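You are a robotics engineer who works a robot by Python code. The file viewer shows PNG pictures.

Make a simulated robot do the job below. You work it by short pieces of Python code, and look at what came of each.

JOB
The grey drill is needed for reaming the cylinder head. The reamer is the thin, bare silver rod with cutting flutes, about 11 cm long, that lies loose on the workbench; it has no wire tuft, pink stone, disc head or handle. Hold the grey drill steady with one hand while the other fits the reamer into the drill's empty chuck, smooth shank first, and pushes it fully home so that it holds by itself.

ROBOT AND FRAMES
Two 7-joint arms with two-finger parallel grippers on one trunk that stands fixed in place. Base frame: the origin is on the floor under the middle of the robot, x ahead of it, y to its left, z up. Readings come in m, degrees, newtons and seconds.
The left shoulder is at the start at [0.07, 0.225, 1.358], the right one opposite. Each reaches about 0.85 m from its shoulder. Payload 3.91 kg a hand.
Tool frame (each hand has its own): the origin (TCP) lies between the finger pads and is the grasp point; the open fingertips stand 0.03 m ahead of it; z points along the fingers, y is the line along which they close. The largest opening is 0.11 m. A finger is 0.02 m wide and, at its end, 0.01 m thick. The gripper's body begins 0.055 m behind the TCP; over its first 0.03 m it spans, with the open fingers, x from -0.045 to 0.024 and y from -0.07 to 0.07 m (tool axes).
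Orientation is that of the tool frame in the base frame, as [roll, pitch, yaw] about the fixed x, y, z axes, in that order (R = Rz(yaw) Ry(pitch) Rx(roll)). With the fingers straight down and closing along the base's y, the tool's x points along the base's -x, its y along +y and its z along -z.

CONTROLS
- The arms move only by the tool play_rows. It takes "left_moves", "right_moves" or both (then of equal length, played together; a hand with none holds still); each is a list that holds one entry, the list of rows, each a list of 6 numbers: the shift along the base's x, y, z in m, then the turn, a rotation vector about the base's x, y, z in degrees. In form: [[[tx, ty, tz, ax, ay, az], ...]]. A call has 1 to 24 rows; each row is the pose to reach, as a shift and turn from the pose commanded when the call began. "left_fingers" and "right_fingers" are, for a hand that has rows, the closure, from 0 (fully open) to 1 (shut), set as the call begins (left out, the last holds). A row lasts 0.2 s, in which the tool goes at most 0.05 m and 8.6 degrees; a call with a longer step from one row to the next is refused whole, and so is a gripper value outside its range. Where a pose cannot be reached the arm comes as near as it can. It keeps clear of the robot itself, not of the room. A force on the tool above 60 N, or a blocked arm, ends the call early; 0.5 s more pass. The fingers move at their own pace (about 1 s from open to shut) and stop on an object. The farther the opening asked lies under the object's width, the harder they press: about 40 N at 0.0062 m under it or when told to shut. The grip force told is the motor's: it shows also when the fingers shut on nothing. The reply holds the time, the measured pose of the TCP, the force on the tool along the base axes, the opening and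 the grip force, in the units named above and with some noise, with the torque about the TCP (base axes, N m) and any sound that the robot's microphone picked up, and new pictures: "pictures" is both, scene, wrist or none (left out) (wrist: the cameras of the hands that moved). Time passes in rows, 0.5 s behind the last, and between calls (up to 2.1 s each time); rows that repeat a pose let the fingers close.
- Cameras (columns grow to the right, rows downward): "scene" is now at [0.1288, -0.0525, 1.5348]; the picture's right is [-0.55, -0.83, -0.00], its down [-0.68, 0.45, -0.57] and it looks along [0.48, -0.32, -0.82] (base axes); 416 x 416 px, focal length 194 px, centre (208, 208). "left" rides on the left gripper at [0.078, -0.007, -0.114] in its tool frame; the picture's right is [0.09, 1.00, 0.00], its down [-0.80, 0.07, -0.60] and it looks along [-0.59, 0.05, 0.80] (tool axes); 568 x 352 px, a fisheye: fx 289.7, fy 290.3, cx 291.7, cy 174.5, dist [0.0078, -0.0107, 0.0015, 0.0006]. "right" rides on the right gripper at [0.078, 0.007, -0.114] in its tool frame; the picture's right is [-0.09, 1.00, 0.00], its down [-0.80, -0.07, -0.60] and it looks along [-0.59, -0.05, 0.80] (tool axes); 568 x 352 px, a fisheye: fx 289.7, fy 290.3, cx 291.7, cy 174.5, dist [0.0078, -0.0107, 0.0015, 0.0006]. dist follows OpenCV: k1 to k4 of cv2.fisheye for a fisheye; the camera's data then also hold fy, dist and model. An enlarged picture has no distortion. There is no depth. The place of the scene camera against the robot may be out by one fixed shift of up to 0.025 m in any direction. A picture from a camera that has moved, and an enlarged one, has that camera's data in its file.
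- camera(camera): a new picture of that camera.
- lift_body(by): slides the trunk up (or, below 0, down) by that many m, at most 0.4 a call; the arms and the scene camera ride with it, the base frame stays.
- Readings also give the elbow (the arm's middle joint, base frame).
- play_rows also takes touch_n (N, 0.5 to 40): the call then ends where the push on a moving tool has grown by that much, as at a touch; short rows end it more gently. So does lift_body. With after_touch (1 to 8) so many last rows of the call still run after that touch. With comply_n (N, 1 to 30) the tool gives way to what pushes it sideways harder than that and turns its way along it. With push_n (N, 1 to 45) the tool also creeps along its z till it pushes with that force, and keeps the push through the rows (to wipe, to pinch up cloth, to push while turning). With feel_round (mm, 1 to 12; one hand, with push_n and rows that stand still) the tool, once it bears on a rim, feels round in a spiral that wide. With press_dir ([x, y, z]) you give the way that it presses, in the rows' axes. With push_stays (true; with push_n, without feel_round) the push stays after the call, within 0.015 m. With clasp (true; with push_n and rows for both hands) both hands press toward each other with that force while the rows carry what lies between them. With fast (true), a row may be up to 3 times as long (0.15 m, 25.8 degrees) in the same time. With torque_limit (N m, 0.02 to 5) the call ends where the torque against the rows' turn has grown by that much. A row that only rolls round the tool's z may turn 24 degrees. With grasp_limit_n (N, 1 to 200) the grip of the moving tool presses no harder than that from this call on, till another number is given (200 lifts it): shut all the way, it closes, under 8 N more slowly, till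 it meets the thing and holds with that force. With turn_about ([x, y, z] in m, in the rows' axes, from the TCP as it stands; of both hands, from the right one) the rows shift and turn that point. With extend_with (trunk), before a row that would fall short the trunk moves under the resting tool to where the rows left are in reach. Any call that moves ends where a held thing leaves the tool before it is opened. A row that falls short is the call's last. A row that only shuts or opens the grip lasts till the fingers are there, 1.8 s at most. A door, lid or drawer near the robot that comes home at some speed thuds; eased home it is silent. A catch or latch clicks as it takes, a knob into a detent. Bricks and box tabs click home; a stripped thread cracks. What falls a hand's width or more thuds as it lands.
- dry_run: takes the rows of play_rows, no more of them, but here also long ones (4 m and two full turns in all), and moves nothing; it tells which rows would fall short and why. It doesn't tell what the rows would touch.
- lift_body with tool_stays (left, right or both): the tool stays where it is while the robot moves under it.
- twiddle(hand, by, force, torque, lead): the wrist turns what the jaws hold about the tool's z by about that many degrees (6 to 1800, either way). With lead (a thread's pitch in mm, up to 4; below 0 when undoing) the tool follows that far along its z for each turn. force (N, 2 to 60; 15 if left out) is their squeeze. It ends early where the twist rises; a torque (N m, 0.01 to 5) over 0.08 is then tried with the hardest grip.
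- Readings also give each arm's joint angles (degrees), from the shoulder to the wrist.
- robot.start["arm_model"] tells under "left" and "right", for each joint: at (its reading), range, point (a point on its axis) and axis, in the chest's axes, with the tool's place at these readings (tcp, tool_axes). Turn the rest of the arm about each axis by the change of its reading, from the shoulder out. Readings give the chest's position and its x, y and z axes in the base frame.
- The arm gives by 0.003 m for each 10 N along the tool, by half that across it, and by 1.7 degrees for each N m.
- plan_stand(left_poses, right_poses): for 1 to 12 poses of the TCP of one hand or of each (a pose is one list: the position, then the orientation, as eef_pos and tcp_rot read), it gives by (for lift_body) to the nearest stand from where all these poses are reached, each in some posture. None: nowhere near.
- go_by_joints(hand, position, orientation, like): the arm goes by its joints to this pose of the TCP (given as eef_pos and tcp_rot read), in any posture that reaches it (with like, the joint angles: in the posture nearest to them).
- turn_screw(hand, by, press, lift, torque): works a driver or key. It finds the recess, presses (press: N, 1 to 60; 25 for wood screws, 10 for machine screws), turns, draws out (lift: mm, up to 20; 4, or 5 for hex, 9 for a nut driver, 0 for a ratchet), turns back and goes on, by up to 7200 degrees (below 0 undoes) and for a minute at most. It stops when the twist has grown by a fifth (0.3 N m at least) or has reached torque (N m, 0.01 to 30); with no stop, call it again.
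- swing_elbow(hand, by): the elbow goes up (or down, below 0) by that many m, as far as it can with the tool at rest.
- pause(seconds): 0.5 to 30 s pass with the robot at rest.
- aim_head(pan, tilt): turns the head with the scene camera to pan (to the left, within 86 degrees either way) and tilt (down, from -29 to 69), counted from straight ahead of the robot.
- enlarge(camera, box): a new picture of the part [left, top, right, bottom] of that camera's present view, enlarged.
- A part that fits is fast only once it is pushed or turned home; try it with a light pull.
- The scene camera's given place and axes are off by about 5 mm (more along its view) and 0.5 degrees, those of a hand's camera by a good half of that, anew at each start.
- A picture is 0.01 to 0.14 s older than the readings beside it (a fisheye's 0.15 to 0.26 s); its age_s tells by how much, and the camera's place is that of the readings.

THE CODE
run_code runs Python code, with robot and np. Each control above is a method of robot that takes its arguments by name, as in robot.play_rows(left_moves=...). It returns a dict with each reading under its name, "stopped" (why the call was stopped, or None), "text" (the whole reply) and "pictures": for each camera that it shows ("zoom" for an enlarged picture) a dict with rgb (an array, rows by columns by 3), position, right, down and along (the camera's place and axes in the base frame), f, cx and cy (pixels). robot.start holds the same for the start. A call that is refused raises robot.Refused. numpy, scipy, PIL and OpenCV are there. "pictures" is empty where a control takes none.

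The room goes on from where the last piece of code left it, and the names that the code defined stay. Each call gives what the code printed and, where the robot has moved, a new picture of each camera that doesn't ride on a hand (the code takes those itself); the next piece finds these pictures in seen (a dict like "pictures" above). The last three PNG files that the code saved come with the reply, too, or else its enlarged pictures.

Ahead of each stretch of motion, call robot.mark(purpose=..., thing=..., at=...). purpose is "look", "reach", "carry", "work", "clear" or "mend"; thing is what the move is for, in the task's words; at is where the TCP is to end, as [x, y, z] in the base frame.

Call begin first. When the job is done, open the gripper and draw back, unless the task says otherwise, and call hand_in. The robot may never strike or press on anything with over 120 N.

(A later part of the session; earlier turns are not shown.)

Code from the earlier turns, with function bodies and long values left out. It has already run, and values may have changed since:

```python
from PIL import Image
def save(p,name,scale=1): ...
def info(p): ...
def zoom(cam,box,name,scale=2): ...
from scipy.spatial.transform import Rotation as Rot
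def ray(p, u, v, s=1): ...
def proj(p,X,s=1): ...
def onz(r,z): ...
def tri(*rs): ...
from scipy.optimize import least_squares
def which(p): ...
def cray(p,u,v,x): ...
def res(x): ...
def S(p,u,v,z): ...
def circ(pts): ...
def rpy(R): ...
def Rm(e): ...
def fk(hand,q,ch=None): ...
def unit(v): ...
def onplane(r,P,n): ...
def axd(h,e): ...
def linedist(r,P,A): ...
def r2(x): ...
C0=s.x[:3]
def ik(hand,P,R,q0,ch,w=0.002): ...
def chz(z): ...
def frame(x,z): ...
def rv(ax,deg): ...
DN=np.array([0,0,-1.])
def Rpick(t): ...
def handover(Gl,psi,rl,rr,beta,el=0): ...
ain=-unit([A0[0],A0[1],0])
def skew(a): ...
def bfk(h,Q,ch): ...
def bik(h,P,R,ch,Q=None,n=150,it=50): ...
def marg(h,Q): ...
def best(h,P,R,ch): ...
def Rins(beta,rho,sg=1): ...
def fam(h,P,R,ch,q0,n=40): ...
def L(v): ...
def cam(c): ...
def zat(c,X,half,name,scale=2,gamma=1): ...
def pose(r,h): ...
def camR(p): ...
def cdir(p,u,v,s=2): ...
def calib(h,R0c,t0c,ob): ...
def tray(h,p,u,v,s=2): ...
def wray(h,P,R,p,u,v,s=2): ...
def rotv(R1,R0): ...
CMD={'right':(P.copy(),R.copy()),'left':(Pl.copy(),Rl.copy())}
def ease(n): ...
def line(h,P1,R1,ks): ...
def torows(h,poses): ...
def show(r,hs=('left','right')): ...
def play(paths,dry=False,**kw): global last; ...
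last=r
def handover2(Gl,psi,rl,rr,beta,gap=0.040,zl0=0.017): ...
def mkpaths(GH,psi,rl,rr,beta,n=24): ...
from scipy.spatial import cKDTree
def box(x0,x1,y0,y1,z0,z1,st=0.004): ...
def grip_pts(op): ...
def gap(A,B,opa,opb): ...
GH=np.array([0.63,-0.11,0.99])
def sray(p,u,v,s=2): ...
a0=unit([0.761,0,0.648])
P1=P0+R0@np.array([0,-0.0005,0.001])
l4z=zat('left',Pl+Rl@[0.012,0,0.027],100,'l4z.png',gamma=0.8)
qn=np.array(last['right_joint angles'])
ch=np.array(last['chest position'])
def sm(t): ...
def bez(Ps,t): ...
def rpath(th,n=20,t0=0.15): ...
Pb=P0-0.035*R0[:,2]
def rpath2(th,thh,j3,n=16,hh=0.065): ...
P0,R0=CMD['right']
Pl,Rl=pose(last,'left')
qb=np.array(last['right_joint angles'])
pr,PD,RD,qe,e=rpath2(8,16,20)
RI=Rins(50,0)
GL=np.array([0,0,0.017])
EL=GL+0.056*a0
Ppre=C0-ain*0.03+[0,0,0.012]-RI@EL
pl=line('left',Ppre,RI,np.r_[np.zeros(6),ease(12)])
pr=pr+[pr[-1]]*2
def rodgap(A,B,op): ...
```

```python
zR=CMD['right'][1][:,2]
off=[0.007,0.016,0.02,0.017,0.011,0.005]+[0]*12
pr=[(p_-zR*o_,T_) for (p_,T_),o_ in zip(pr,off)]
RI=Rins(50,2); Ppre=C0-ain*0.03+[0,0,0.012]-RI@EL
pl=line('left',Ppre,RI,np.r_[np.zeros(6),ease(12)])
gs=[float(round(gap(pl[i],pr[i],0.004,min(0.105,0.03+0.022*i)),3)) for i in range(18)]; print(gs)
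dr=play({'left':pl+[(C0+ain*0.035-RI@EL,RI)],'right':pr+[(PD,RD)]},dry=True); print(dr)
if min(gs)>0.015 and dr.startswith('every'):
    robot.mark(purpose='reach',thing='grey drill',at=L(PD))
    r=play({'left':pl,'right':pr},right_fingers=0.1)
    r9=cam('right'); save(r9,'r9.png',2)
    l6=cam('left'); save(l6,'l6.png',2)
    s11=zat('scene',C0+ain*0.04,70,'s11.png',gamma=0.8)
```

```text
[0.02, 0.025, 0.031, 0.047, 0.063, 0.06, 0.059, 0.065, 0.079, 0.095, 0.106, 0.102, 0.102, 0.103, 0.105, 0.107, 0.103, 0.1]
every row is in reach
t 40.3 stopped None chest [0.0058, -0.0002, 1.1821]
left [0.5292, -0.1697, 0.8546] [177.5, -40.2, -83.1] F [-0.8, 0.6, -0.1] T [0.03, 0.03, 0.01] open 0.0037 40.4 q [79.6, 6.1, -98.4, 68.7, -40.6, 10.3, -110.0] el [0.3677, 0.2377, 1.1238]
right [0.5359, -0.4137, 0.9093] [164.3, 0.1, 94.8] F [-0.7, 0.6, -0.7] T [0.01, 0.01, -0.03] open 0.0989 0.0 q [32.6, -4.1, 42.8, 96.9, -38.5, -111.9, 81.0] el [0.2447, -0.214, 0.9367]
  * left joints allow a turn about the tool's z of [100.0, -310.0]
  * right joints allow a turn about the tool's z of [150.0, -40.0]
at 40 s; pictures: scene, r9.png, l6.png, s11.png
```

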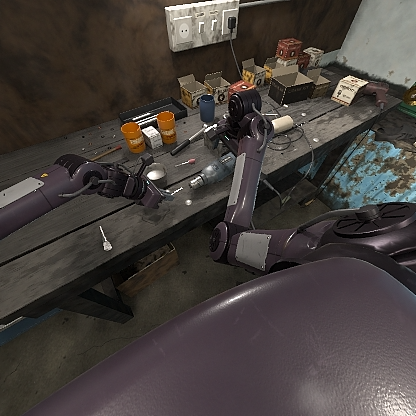

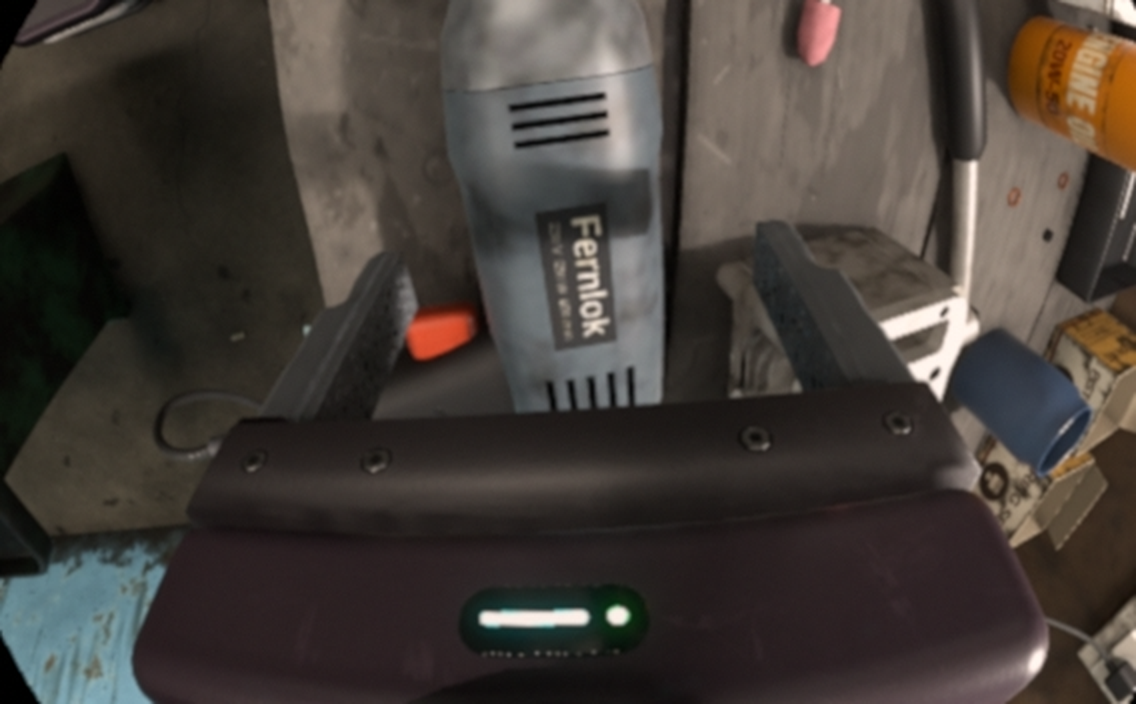

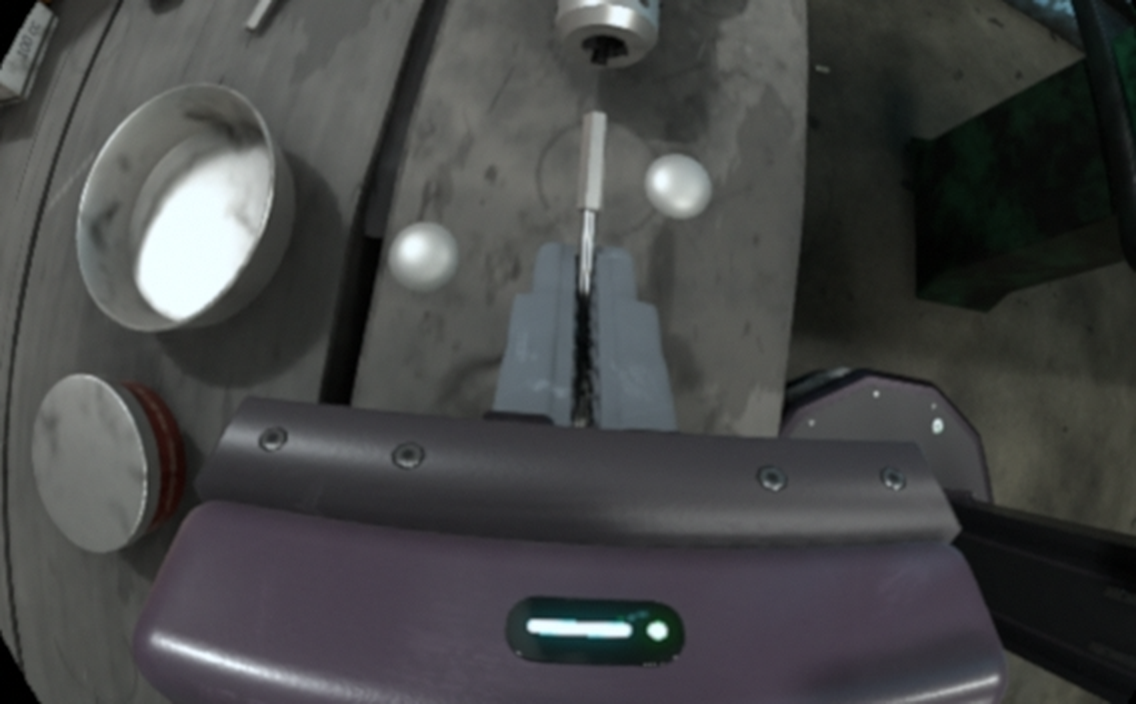

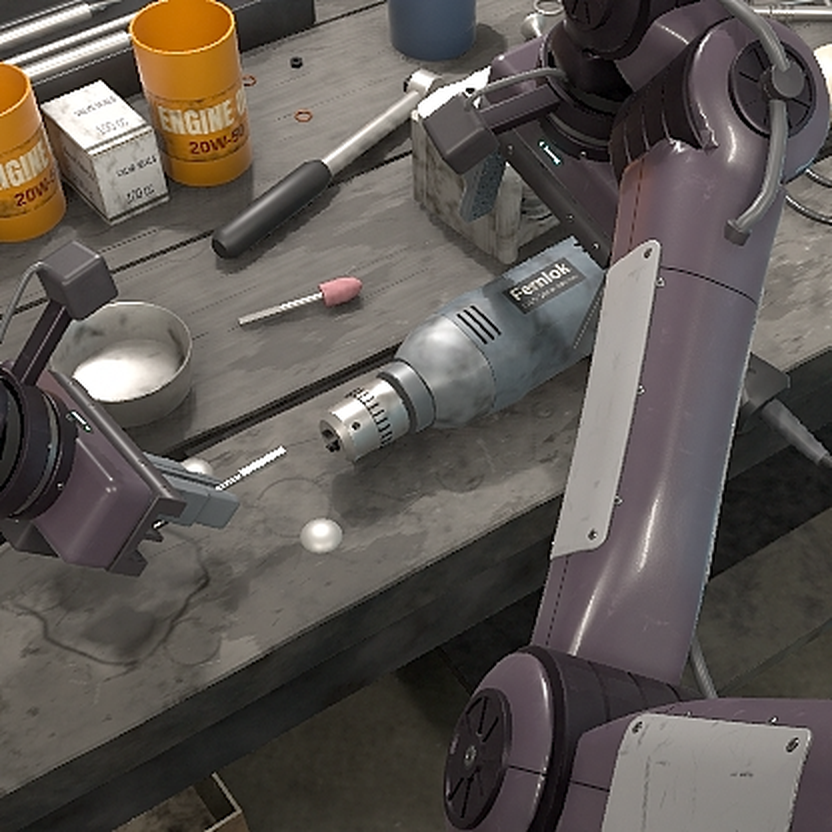

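```python
P,R=pose(last,'right'); print(CMD['right'][0],P,rotv(CMD['right'][1],R))
r9z=zoom('right',[185,20,375,210],'r9z.png')
lat=RD[:,1]; ax0=C0+[0,0,0.002]
for u,v in ((447,140),(470,230),(490,310),(510,390),(660,130),(663,230),(665,310),(664,390),(410,315),(470,305)):
    X=onplane(wray('right',P,R,r9,u,v),ax0,RD[:,2]); print((u,v),'axial',round((X-C0)@ain,4),'lat',round((X-C0)@lat,4))
print(lat)
```

```text
[ 0.5391 -0.4129  0.9093] [ 0.5359 -0.4137  0.9093] [ 0.1251 -0.2904  0.1503]
(447, 140) axial 0.1173 lat -0.0349
(470, 230) axial 0.1515 lat -0.0331
(490, 310) axial 0.1861 lat -0.0318
(510, 390) axial 0.2272 lat -0.0308
(660, 130) axial 0.1237 lat 0.0373
(663, 230) axial 0.1624 lat 0.0372
(665, 310) axial 0.1982 lat 0.0374
(664, 390) axial 0.2409 lat 0.0367
(410, 315) axial 0.1825 lat -0.0632
(470, 305) axial 0.1824 lat -0.039
[0.9866 0.0854 0.1392]
at 40 s; pictures: r9z.png
```

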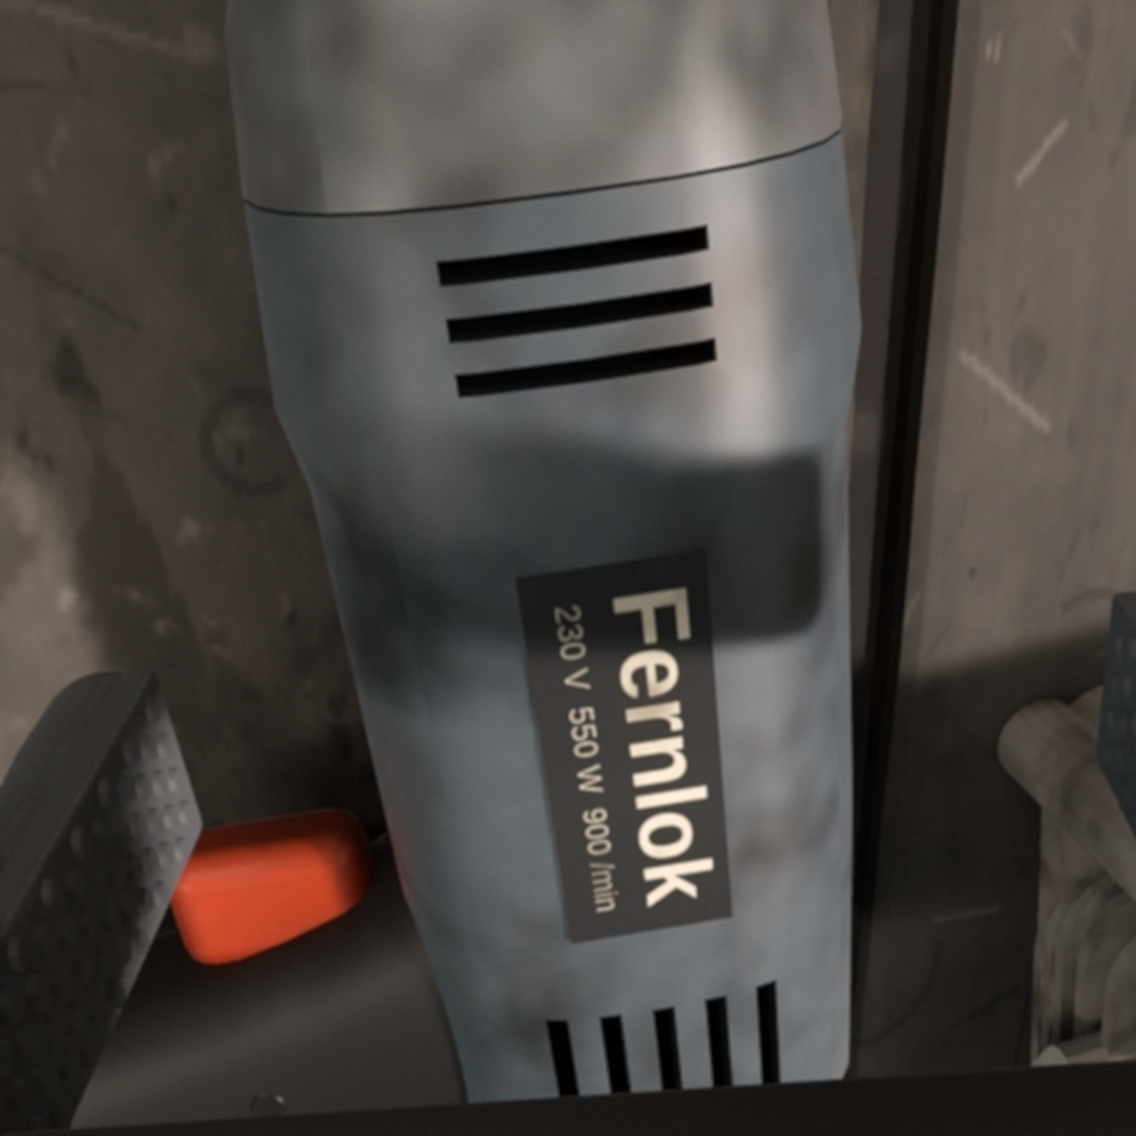

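```python
CMD['right']=(P.copy(),R.copy())
PD2=PD+0.0022*lat+0.004*ain
pr=line('right',PD2,RD,[.15,.4,.65,.87,1]); dr=play({'right':pr},dry=True); print(dr)
if dr.startswith('every'):
    robot.mark(purpose='reach',thing='grey drill',at=L(PD2))
    r=play({'right':pr}); print(PD2)
    P,R=pose(last,'right')
    r10=cam('right'); save(r10,'r10.png',2)
    r10z=zoom('right',[185,20,400,235],'r10z.png')
```

```text
every row is in reach
t 42.4 stopped None chest [0.0058, -0.0002, 1.1821]
left [0.5292, -0.1696, 0.8547] [177.4, -40.1, -83.0] F [-0.1, 0.5, -0.3] T [0.0, 0.02, 0.0] open 0.0037 40.3 q [79.6, 6.1, -98.4, 68.8, -40.6, 10.3, -110.0] el [0.3677, 0.2377, 1.1238]
right [0.5512, -0.4153, 0.8439] [172.1, -0.2, 94.8] F [0.5, -0.1, 0.7] T [-0.02, -0.04, 0.02] open 0.0989 0.1 q [29.7, 2.8, 35.7, 83.6, -36.0, -106.3, 85.8] el [0.2355, -0.2558, 0.9331]
  * right joints allow a turn about the tool's z of [160.0, -50.0]
[ 0.5507 -0.4159  0.8452]
at 42 s; pictures: scene, r10.png, r10z.png
```

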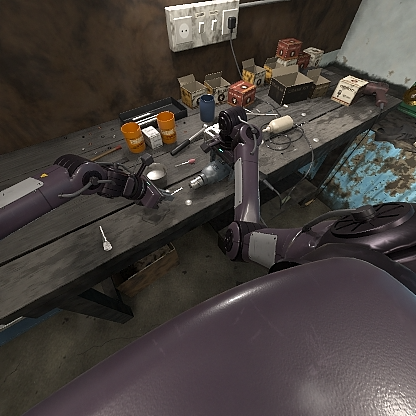

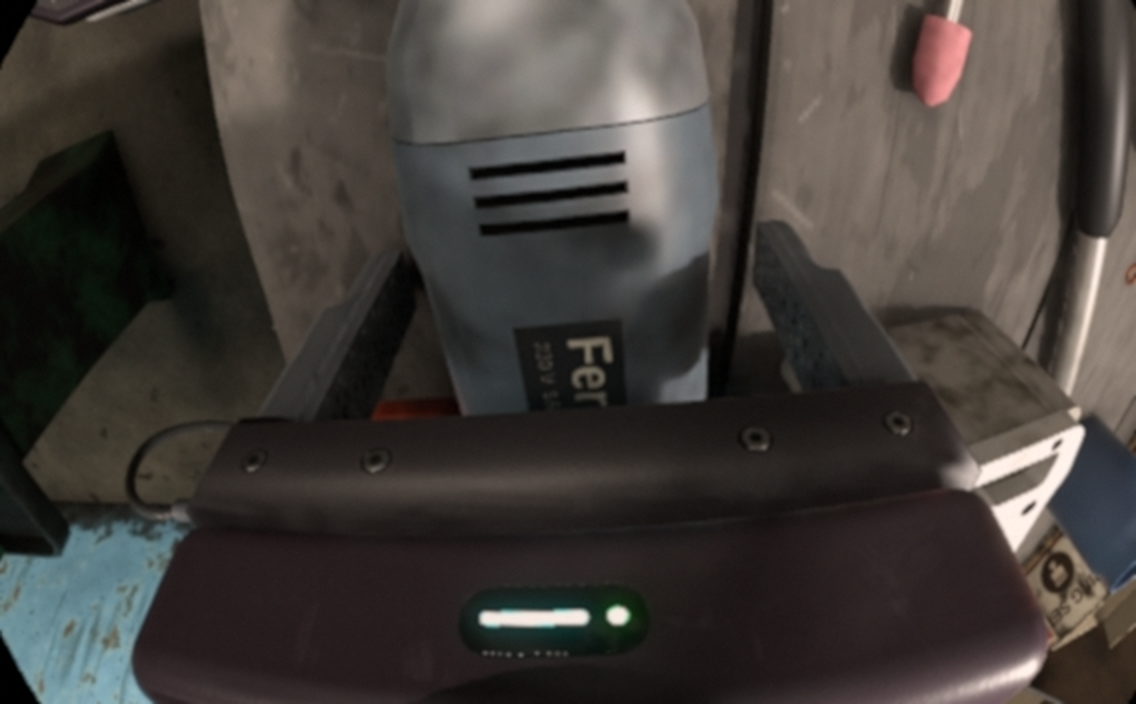

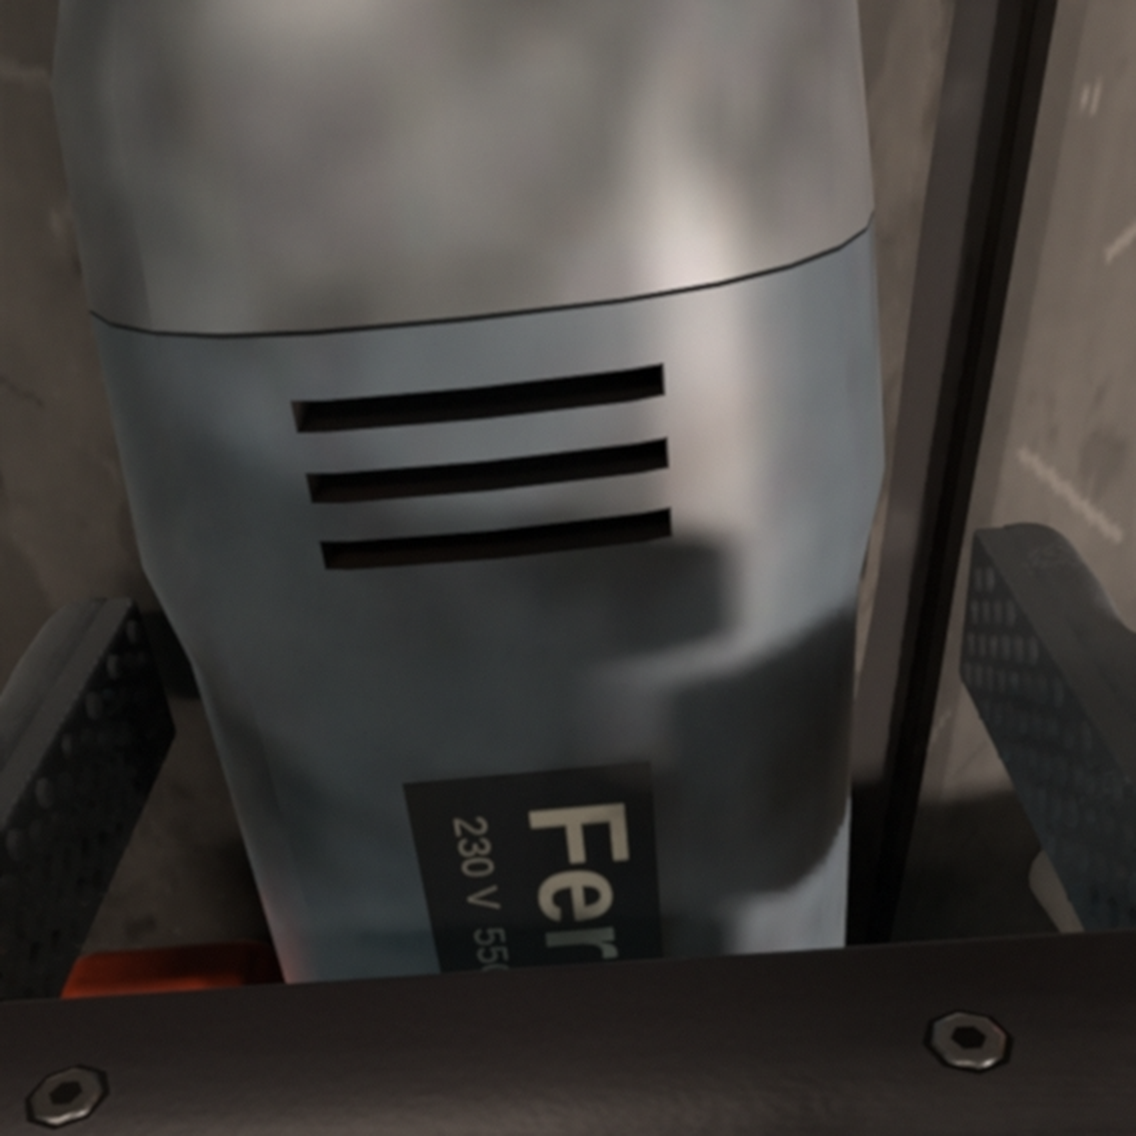

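```python
E_=[onplane(tray('right',r10z,u,v),np.array([0,0,0.006]),np.array([0,0,1.])) for u,v in ((215,745),(270,930),(855,680),(847,880))]
print(np.array(E_)); yc=np.mean([e[1] for e in E_]); print(yc)
P0,R0=CMD['right']; P1=P0+R0[:,1]*float(np.clip(yc,-0.004,0.004))
r=play({'right':[(P1,R0)]*4},right_fingers=1.0)
Pl,Rl=pose(last,'left'); P,R=pose(last,'right')
l7z=zoom('left',[240,0,360,120],'l7z.png'); Image.fromarray((255*(l7z['rgb']/255.)**0.7).astype(np.uint8)).resize((1136,1136),Image.LANCZOS).save('l7z.png')
s12=zat('scene',C0-ain*0.012,24,'s12.png',scale=3,gamma=0.9)
s13=zat('scene',C0-ain*0.085,26,'s13.png',scale=3,gamma=0.9)
```

```text
[[ 0.003  -0.0363  0.006 ]
 [-0.0234 -0.0361  0.006 ]
 [ 0.0051  0.032   0.006 ]
 [-0.0216  0.0322  0.006 ]]
-0.002057034009753189
t 43.7 stopped None chest [0.0055, -0.0, 1.1821]
left [0.529, -0.1695, 0.8547] [177.5, -40.1, -83.2] F [0.2, -1.0, -0.6] T [0.0, 0.0, 0.0] open 0.0037 40.1 q [79.6, 6.1, -98.4, 68.7, -40.6, 10.3, -110.0] el [0.3677, 0.2377, 1.1238]
right [0.5487, -0.4163, 0.8457] [172.3, -0.2, 94.8] F [-2.7, 2.8, 1.1] T [-0.02, -0.2, 0.01] open 0.0701 40.0 q [29.5, 2.7, 35.8, 83.9, -36.0, -106.6, 85.6] el [0.2304, -0.2502, 0.9279]
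  * left_mean force [-0.24, -0.05, 0.1]
  * right_mean force [-0.68, 0.59, 0.39]
  * right joints allow a turn about the tool's z of [160.0, -50.0]
at 44 s; pictures: scene, l7z.png, s12.png, s13.png
```

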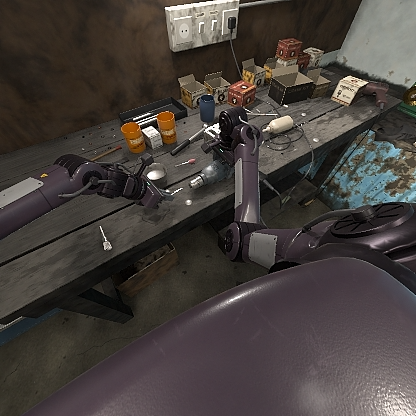

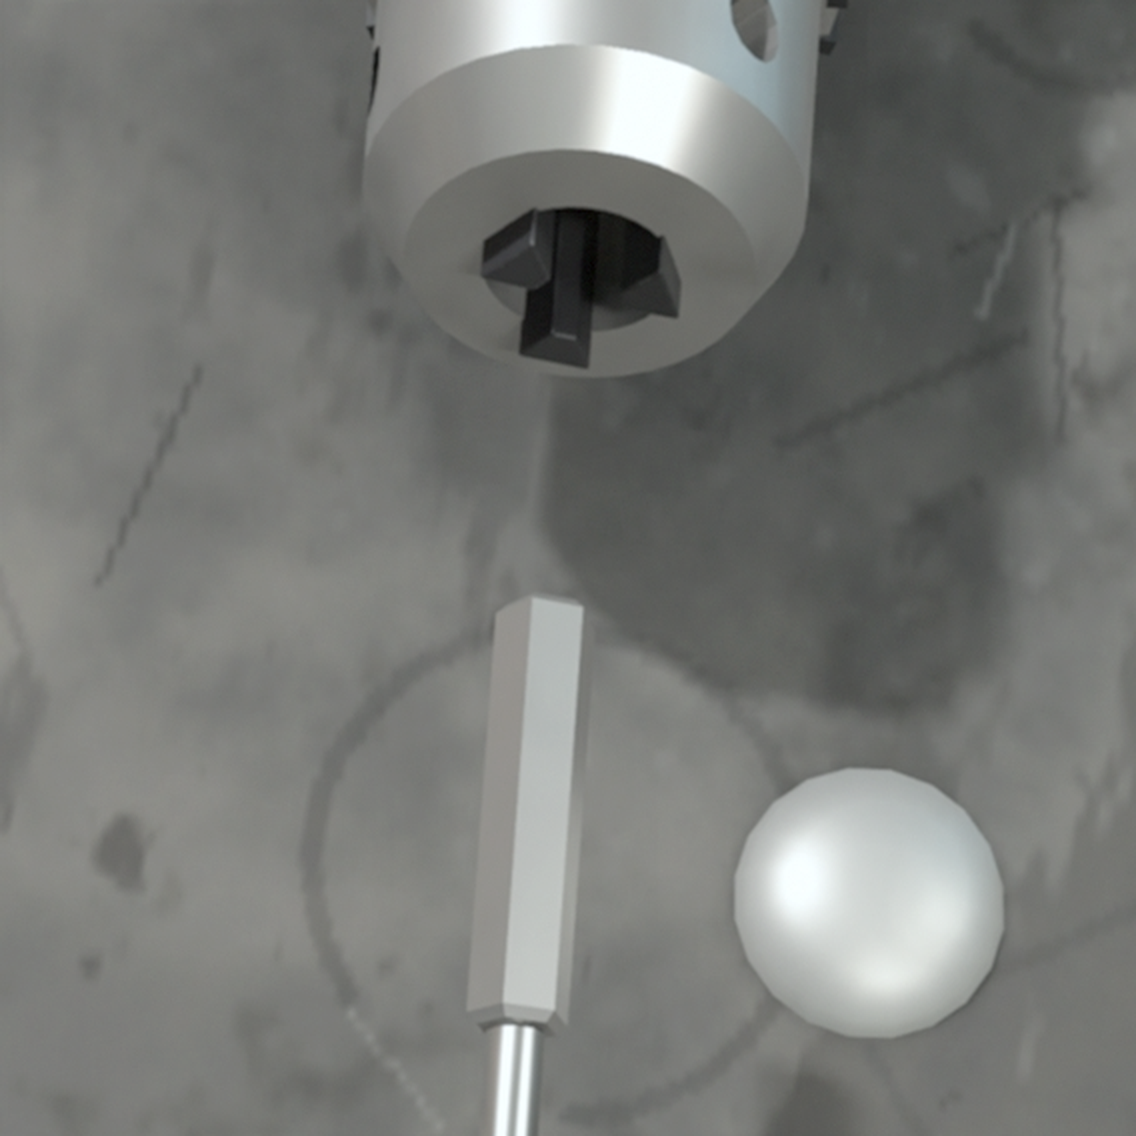

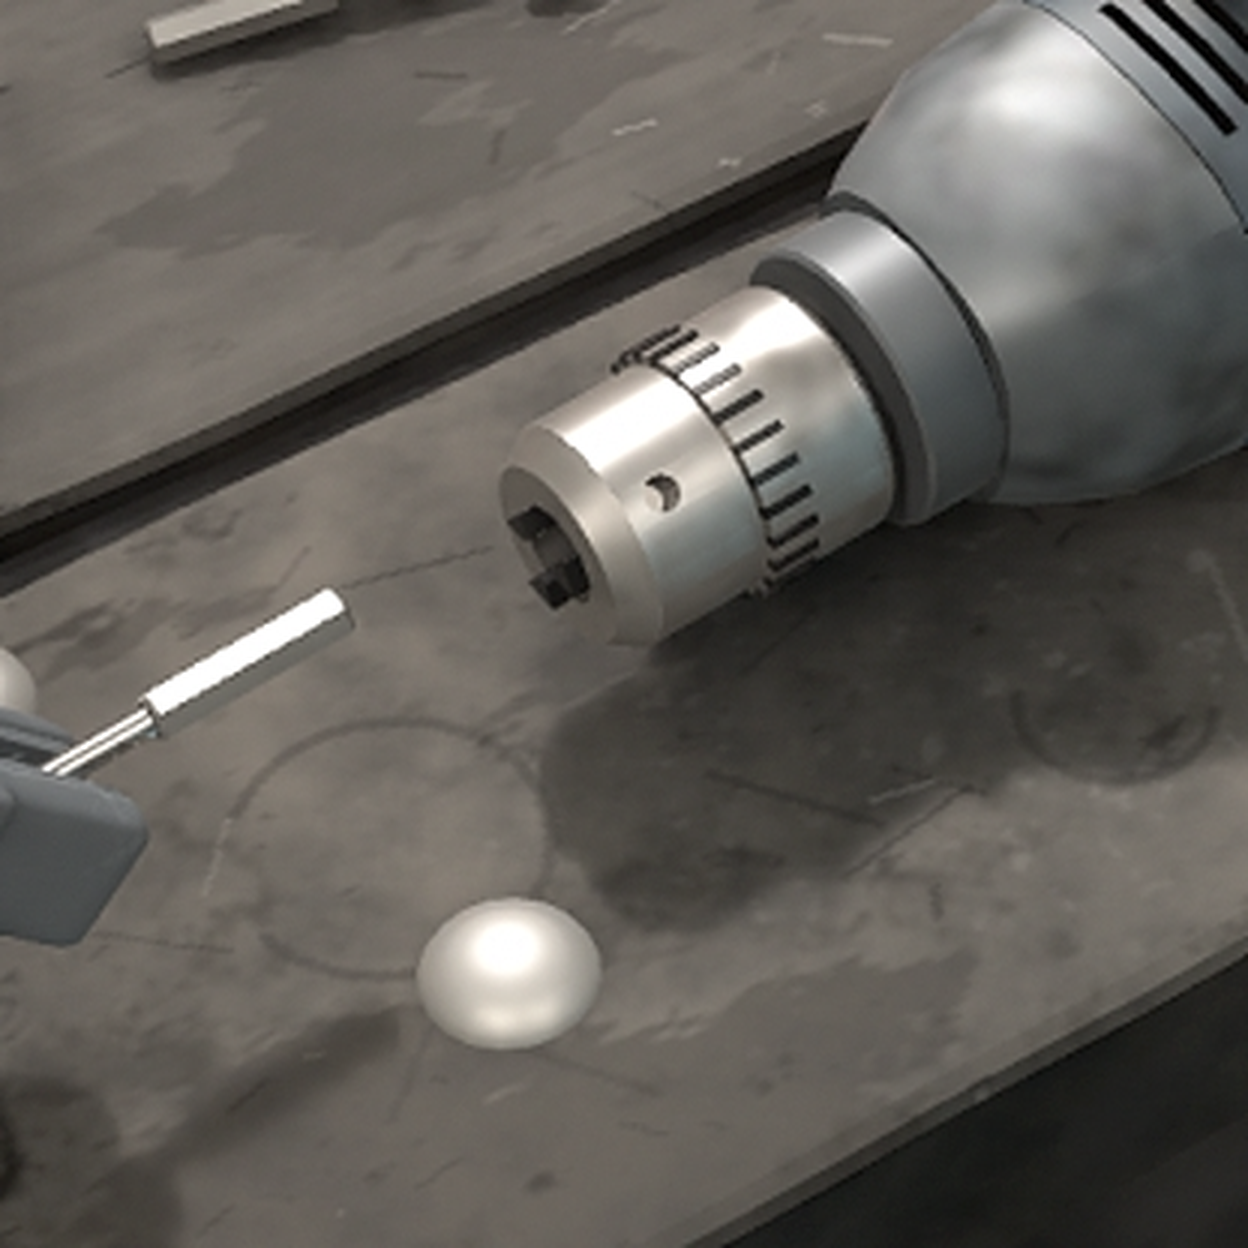

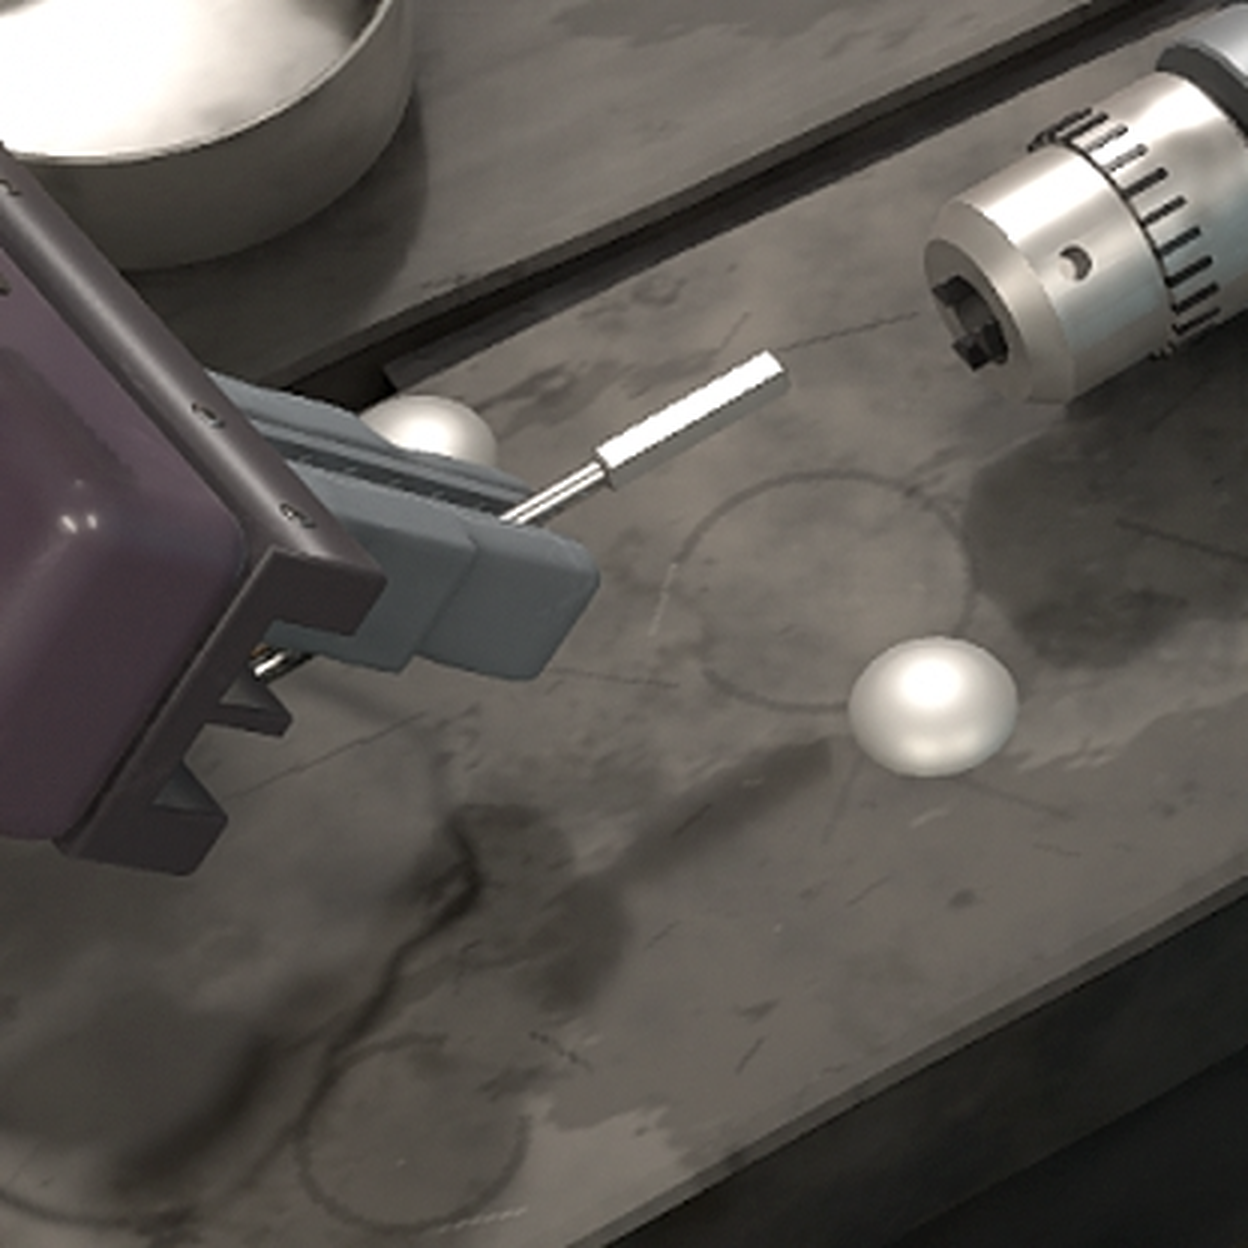

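```python
def LR(p,u,v): return wray('left',Pl,Rl,p,u,v)
for nm,a_,b_ in (('scr',(200,367),(490,548)),('scrc',(982,318),(872,800)),('scrb',(780,444),(708,773)),('dome',(869,902),(510,974)),('w',(440,1125),(205,893)),('key',(753,22),(662,493)),('face',(580,264),(553,553)),('end',(547,617),(342,606)),('shoulder',(517,1030),(150,718))):
    print(nm,tri(LR(l7z,*a_),sray(s12,*b_,3)))
def fitchuck(lz,sz,lface,lsil,lring,sface,ssil,ssl,scol,key):
    def f(x):
        C=x[:3];A=axd(x[3],x[4]); off=x[5]*ain; o=[]
        def SR(u,v): oo,d=sray(sz,u,v,3); return oo+off,d
        o+=[np.linalg.norm(onplane(LR(lz,u,v),C,A)-C)-x[6] for u,v in lface]
        o+=[linedist(LR(lz,u,v),C,A)-x[7] for u,v in lsil]
        o+=[np.linalg.norm(onplane(LR(lz,u,v),C-x[10]*A,A)-C+x[10]*A)-x[7] for u,v in lring]
        o+=[0.5*(np.linalg.norm(onplane(SR(u,v),C,A)-C)-x[6]) for u,v in sface]
        o+=[linedist(SR(u,v),C,A)-x[7] for u,v in ssil]+[linedist(SR(u,v),C,A)-x[8] for u,v in ssl]+[linedist(SR(u,v),C,A)-x[9] for u,v in scol]
        for a_,b_ in key:
            (o1,d1),(o2,d2)=LR(lz,*a_),SR(*b_); o.append((o1-o2)@unit(np.cross(d1,d2)))
        return np.array(o)*1000
    s=least_squares(f,[*C0,95,0,0,0.0134,0.017,0.0185,0.0217,0.006],x_scale=[.001]*3+[1,1]+[.001]*6); print(s.x,np.round(s.fun,2)); return s.x
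xk=fitchuck(l7z,s12,[(403,255),(575,149),(757,275),(590,378),(470,173),(700,186),(470,345),(700,354)],[(366,150),(373,70),(809,190),(818,60)],[(580,44),(450,70),(720,83)],
   [(517,464),(500,492),(580,523),(605,580)],[(540,417),(610,378),(670,637),(745,596)],[(735,294),(870,530)],[(800,229),(950,509)],[((753,22),(662,493)),((982,318),(872,800)),((869,902),(510,974))])
def SR(p,u,v): oo,d=sray(p,u,v,3); return oo+xk[5]*ain,d
Ew,e=tri(LR(l7z,547,617),SR(s12,342,606)); Sw,e2=tri(LR(l7z,517,1030),SR(s12,150,718))
nrm=unit(np.cross(LR(l7z,545,650)[1],LR(l4z,545,1080)[1])); Bw=onplane(SR(s13,256,673),LR(l7z,0,0)[0],nrm)
print('end',Ew,e,Rl.T@(Ew-Pl),'shoulder',Sw,e2,'back',Bw,Rl.T@(Bw-Pl))
for d_ in (unit(Ew-Sw),unit(Ew-Bw)): print(np.degrees(np.arctan2(d_[1],d_[0])),np.degrees(np.arcsin(d_[2])),Rl.T@d_)
r11z=zoom('right',[185,20,400,235],'r11z.png')
```

```text
scr (array([ 0.5672, -0.2707,  0.8012]), [0.2, 0.2])
scrc (array([ 0.4985, -0.2913,  0.8006]), [0.4, 0.4])
scrb (array([ 0.5151, -0.275 ,  0.8009]), [0.2, 0.2])
dome (array([ 0.5005, -0.2347,  0.8007]), [0.0, 0.0])
w (array([ 0.5351, -0.2072,  0.8011]), [0.2, 0.2])
key (array([ 0.5274, -0.2779,  0.8452]), [0.3, 0.3])
face (array([ 0.5362, -0.2655,  0.8331]), [0.1, 0.1])
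end (array([ 0.5347, -0.233 ,  0.844 ]), [0.4, 0.4])
shoulder (array([ 0.532 , -0.2035,  0.844 ]), [0.1, 0.1])
[ 0.5361 -0.2654  0.8323 95.04   -0.1478 -0.0006  0.0133  0.017   0.0186
  0.0218  0.0047] [ 0.11  0.08  0.01  0.04 -0.24 -0.03 -0.2   0.1  -0.23 -0.26 -0.27 -0.27
  0.11 -0.   -0.13  0.31  0.02  0.33 -0.39  0.22  0.12  0.14  0.56  0.03
 -0.03  0.11 -0.11 -0.16 -0.35  0.53]
end [ 0.5346 -0.2327  0.8441] [0.1, 0.1] [ 0.0417 -0.0003  0.049 ] shoulder [ 0.5319 -0.2032  0.8441] [0.3, 0.3] back [ 0.526  -0.1471  0.8446] [-0.0238  0.0006 -0.0068]
-84.78338553431445 0.12944996338386347 [ 0.7661 -0.0004  0.6427]
-84.22485833655523 -0.3242708447325877 [ 0.7611 -0.0104  0.6485]
at 44 s; pictures: r11z.png
```

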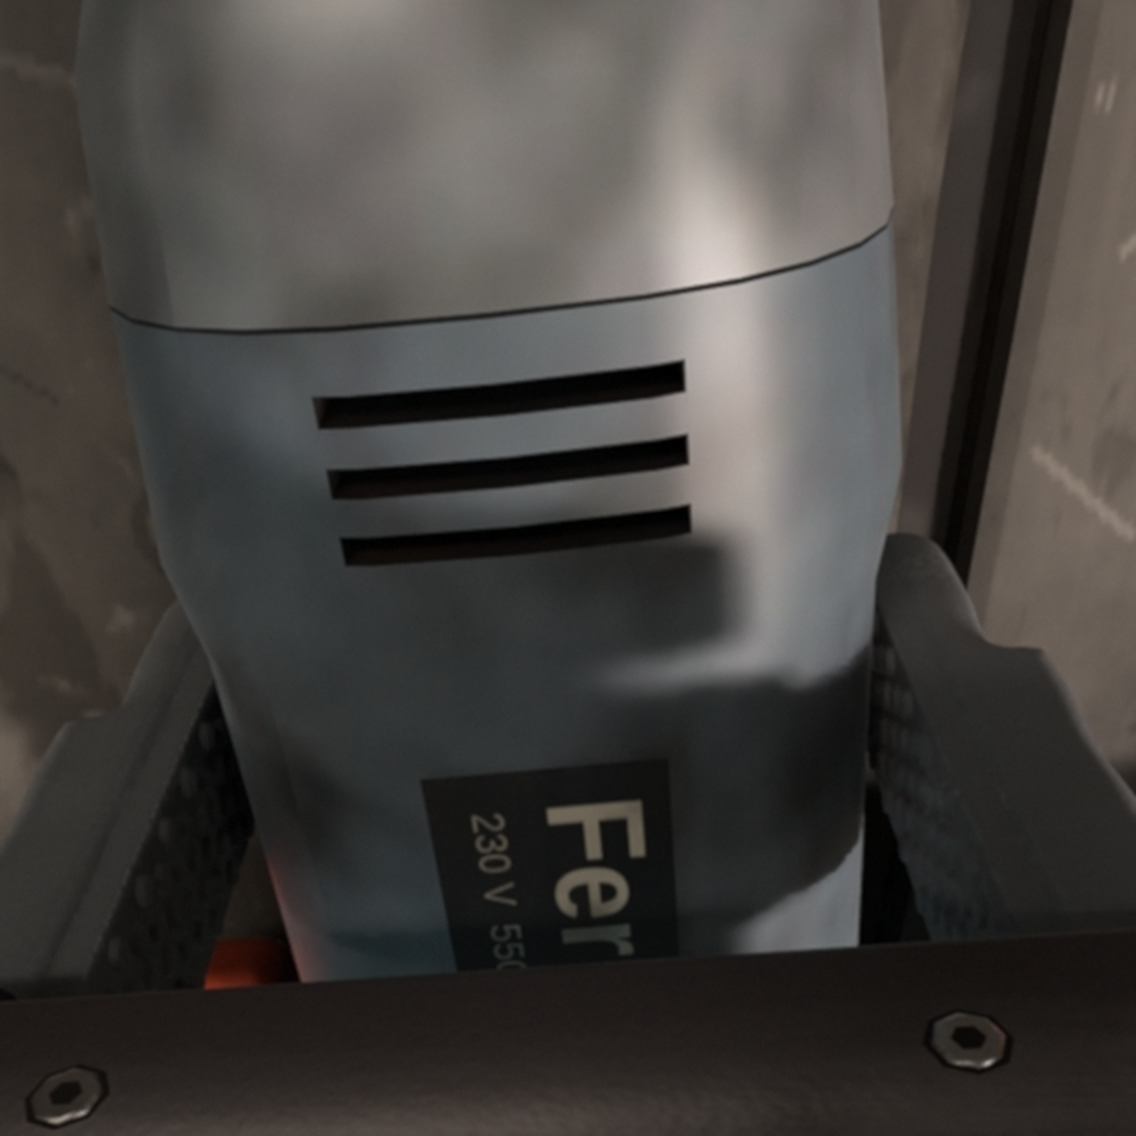

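```python
C1=np.array([0.5361,-0.2654,0.8326]); A1=axd(95.0,-0.1); ain=-A1
d=C1+0.0065*A1-Ew; print(d)
P0,R0=CMD['left']
robot.mark(purpose='carry',thing='reamer',at=L(Pl+d))
r=play({'left':[(P0+d*np.array([k2,k1,k2]),R0) for k1,k2 in ((.2,.3),(.5,.7),(.8,.95),(1,1))]})
Pl,Rl=pose(last,'left')
l8z=zoom('left',[245,0,355,110],'l8z.png'); Image.fromarray((255*(l8z['rgb']/255.)**0.7).astype(np.uint8)).resize((1136,1136),Image.LANCZOS).save('l8z.png')
s14=zat('scene',C0-ain*0.012,17,'s14.png',scale=3,gamma=0.9)
```

```text
[ 0.0009 -0.0262 -0.0115]
t 45.0 stopped None chest [0.0055, -0.0001, 1.1821]
left [0.5291, -0.196, 0.8413] [177.5, -40.2, -83.2] F [-0.2, -0.1, -0.3] T [-0.03, 0.03, -0.03] open 0.0037 39.9 q [78.5, 0.5, -99.3, 62.5, -39.6, 10.9, -110.3] el [0.3606, 0.2071, 1.1225]
right [0.5488, -0.4164, 0.8457] [172.3, -0.3, 94.8] F [-2.9, 2.3, 1.7] T [0.0, -0.17, -0.07] open 0.0701 39.8 q [29.5, 2.7, 35.9, 83.9, -36.0, -106.6, 85.6] el [0.2304, -0.2502, 0.9279]
  * left joints allow a turn about the tool's z of [100.0, -260.0]
at 45 s; pictures: scene, l8z.png, s14.png
```

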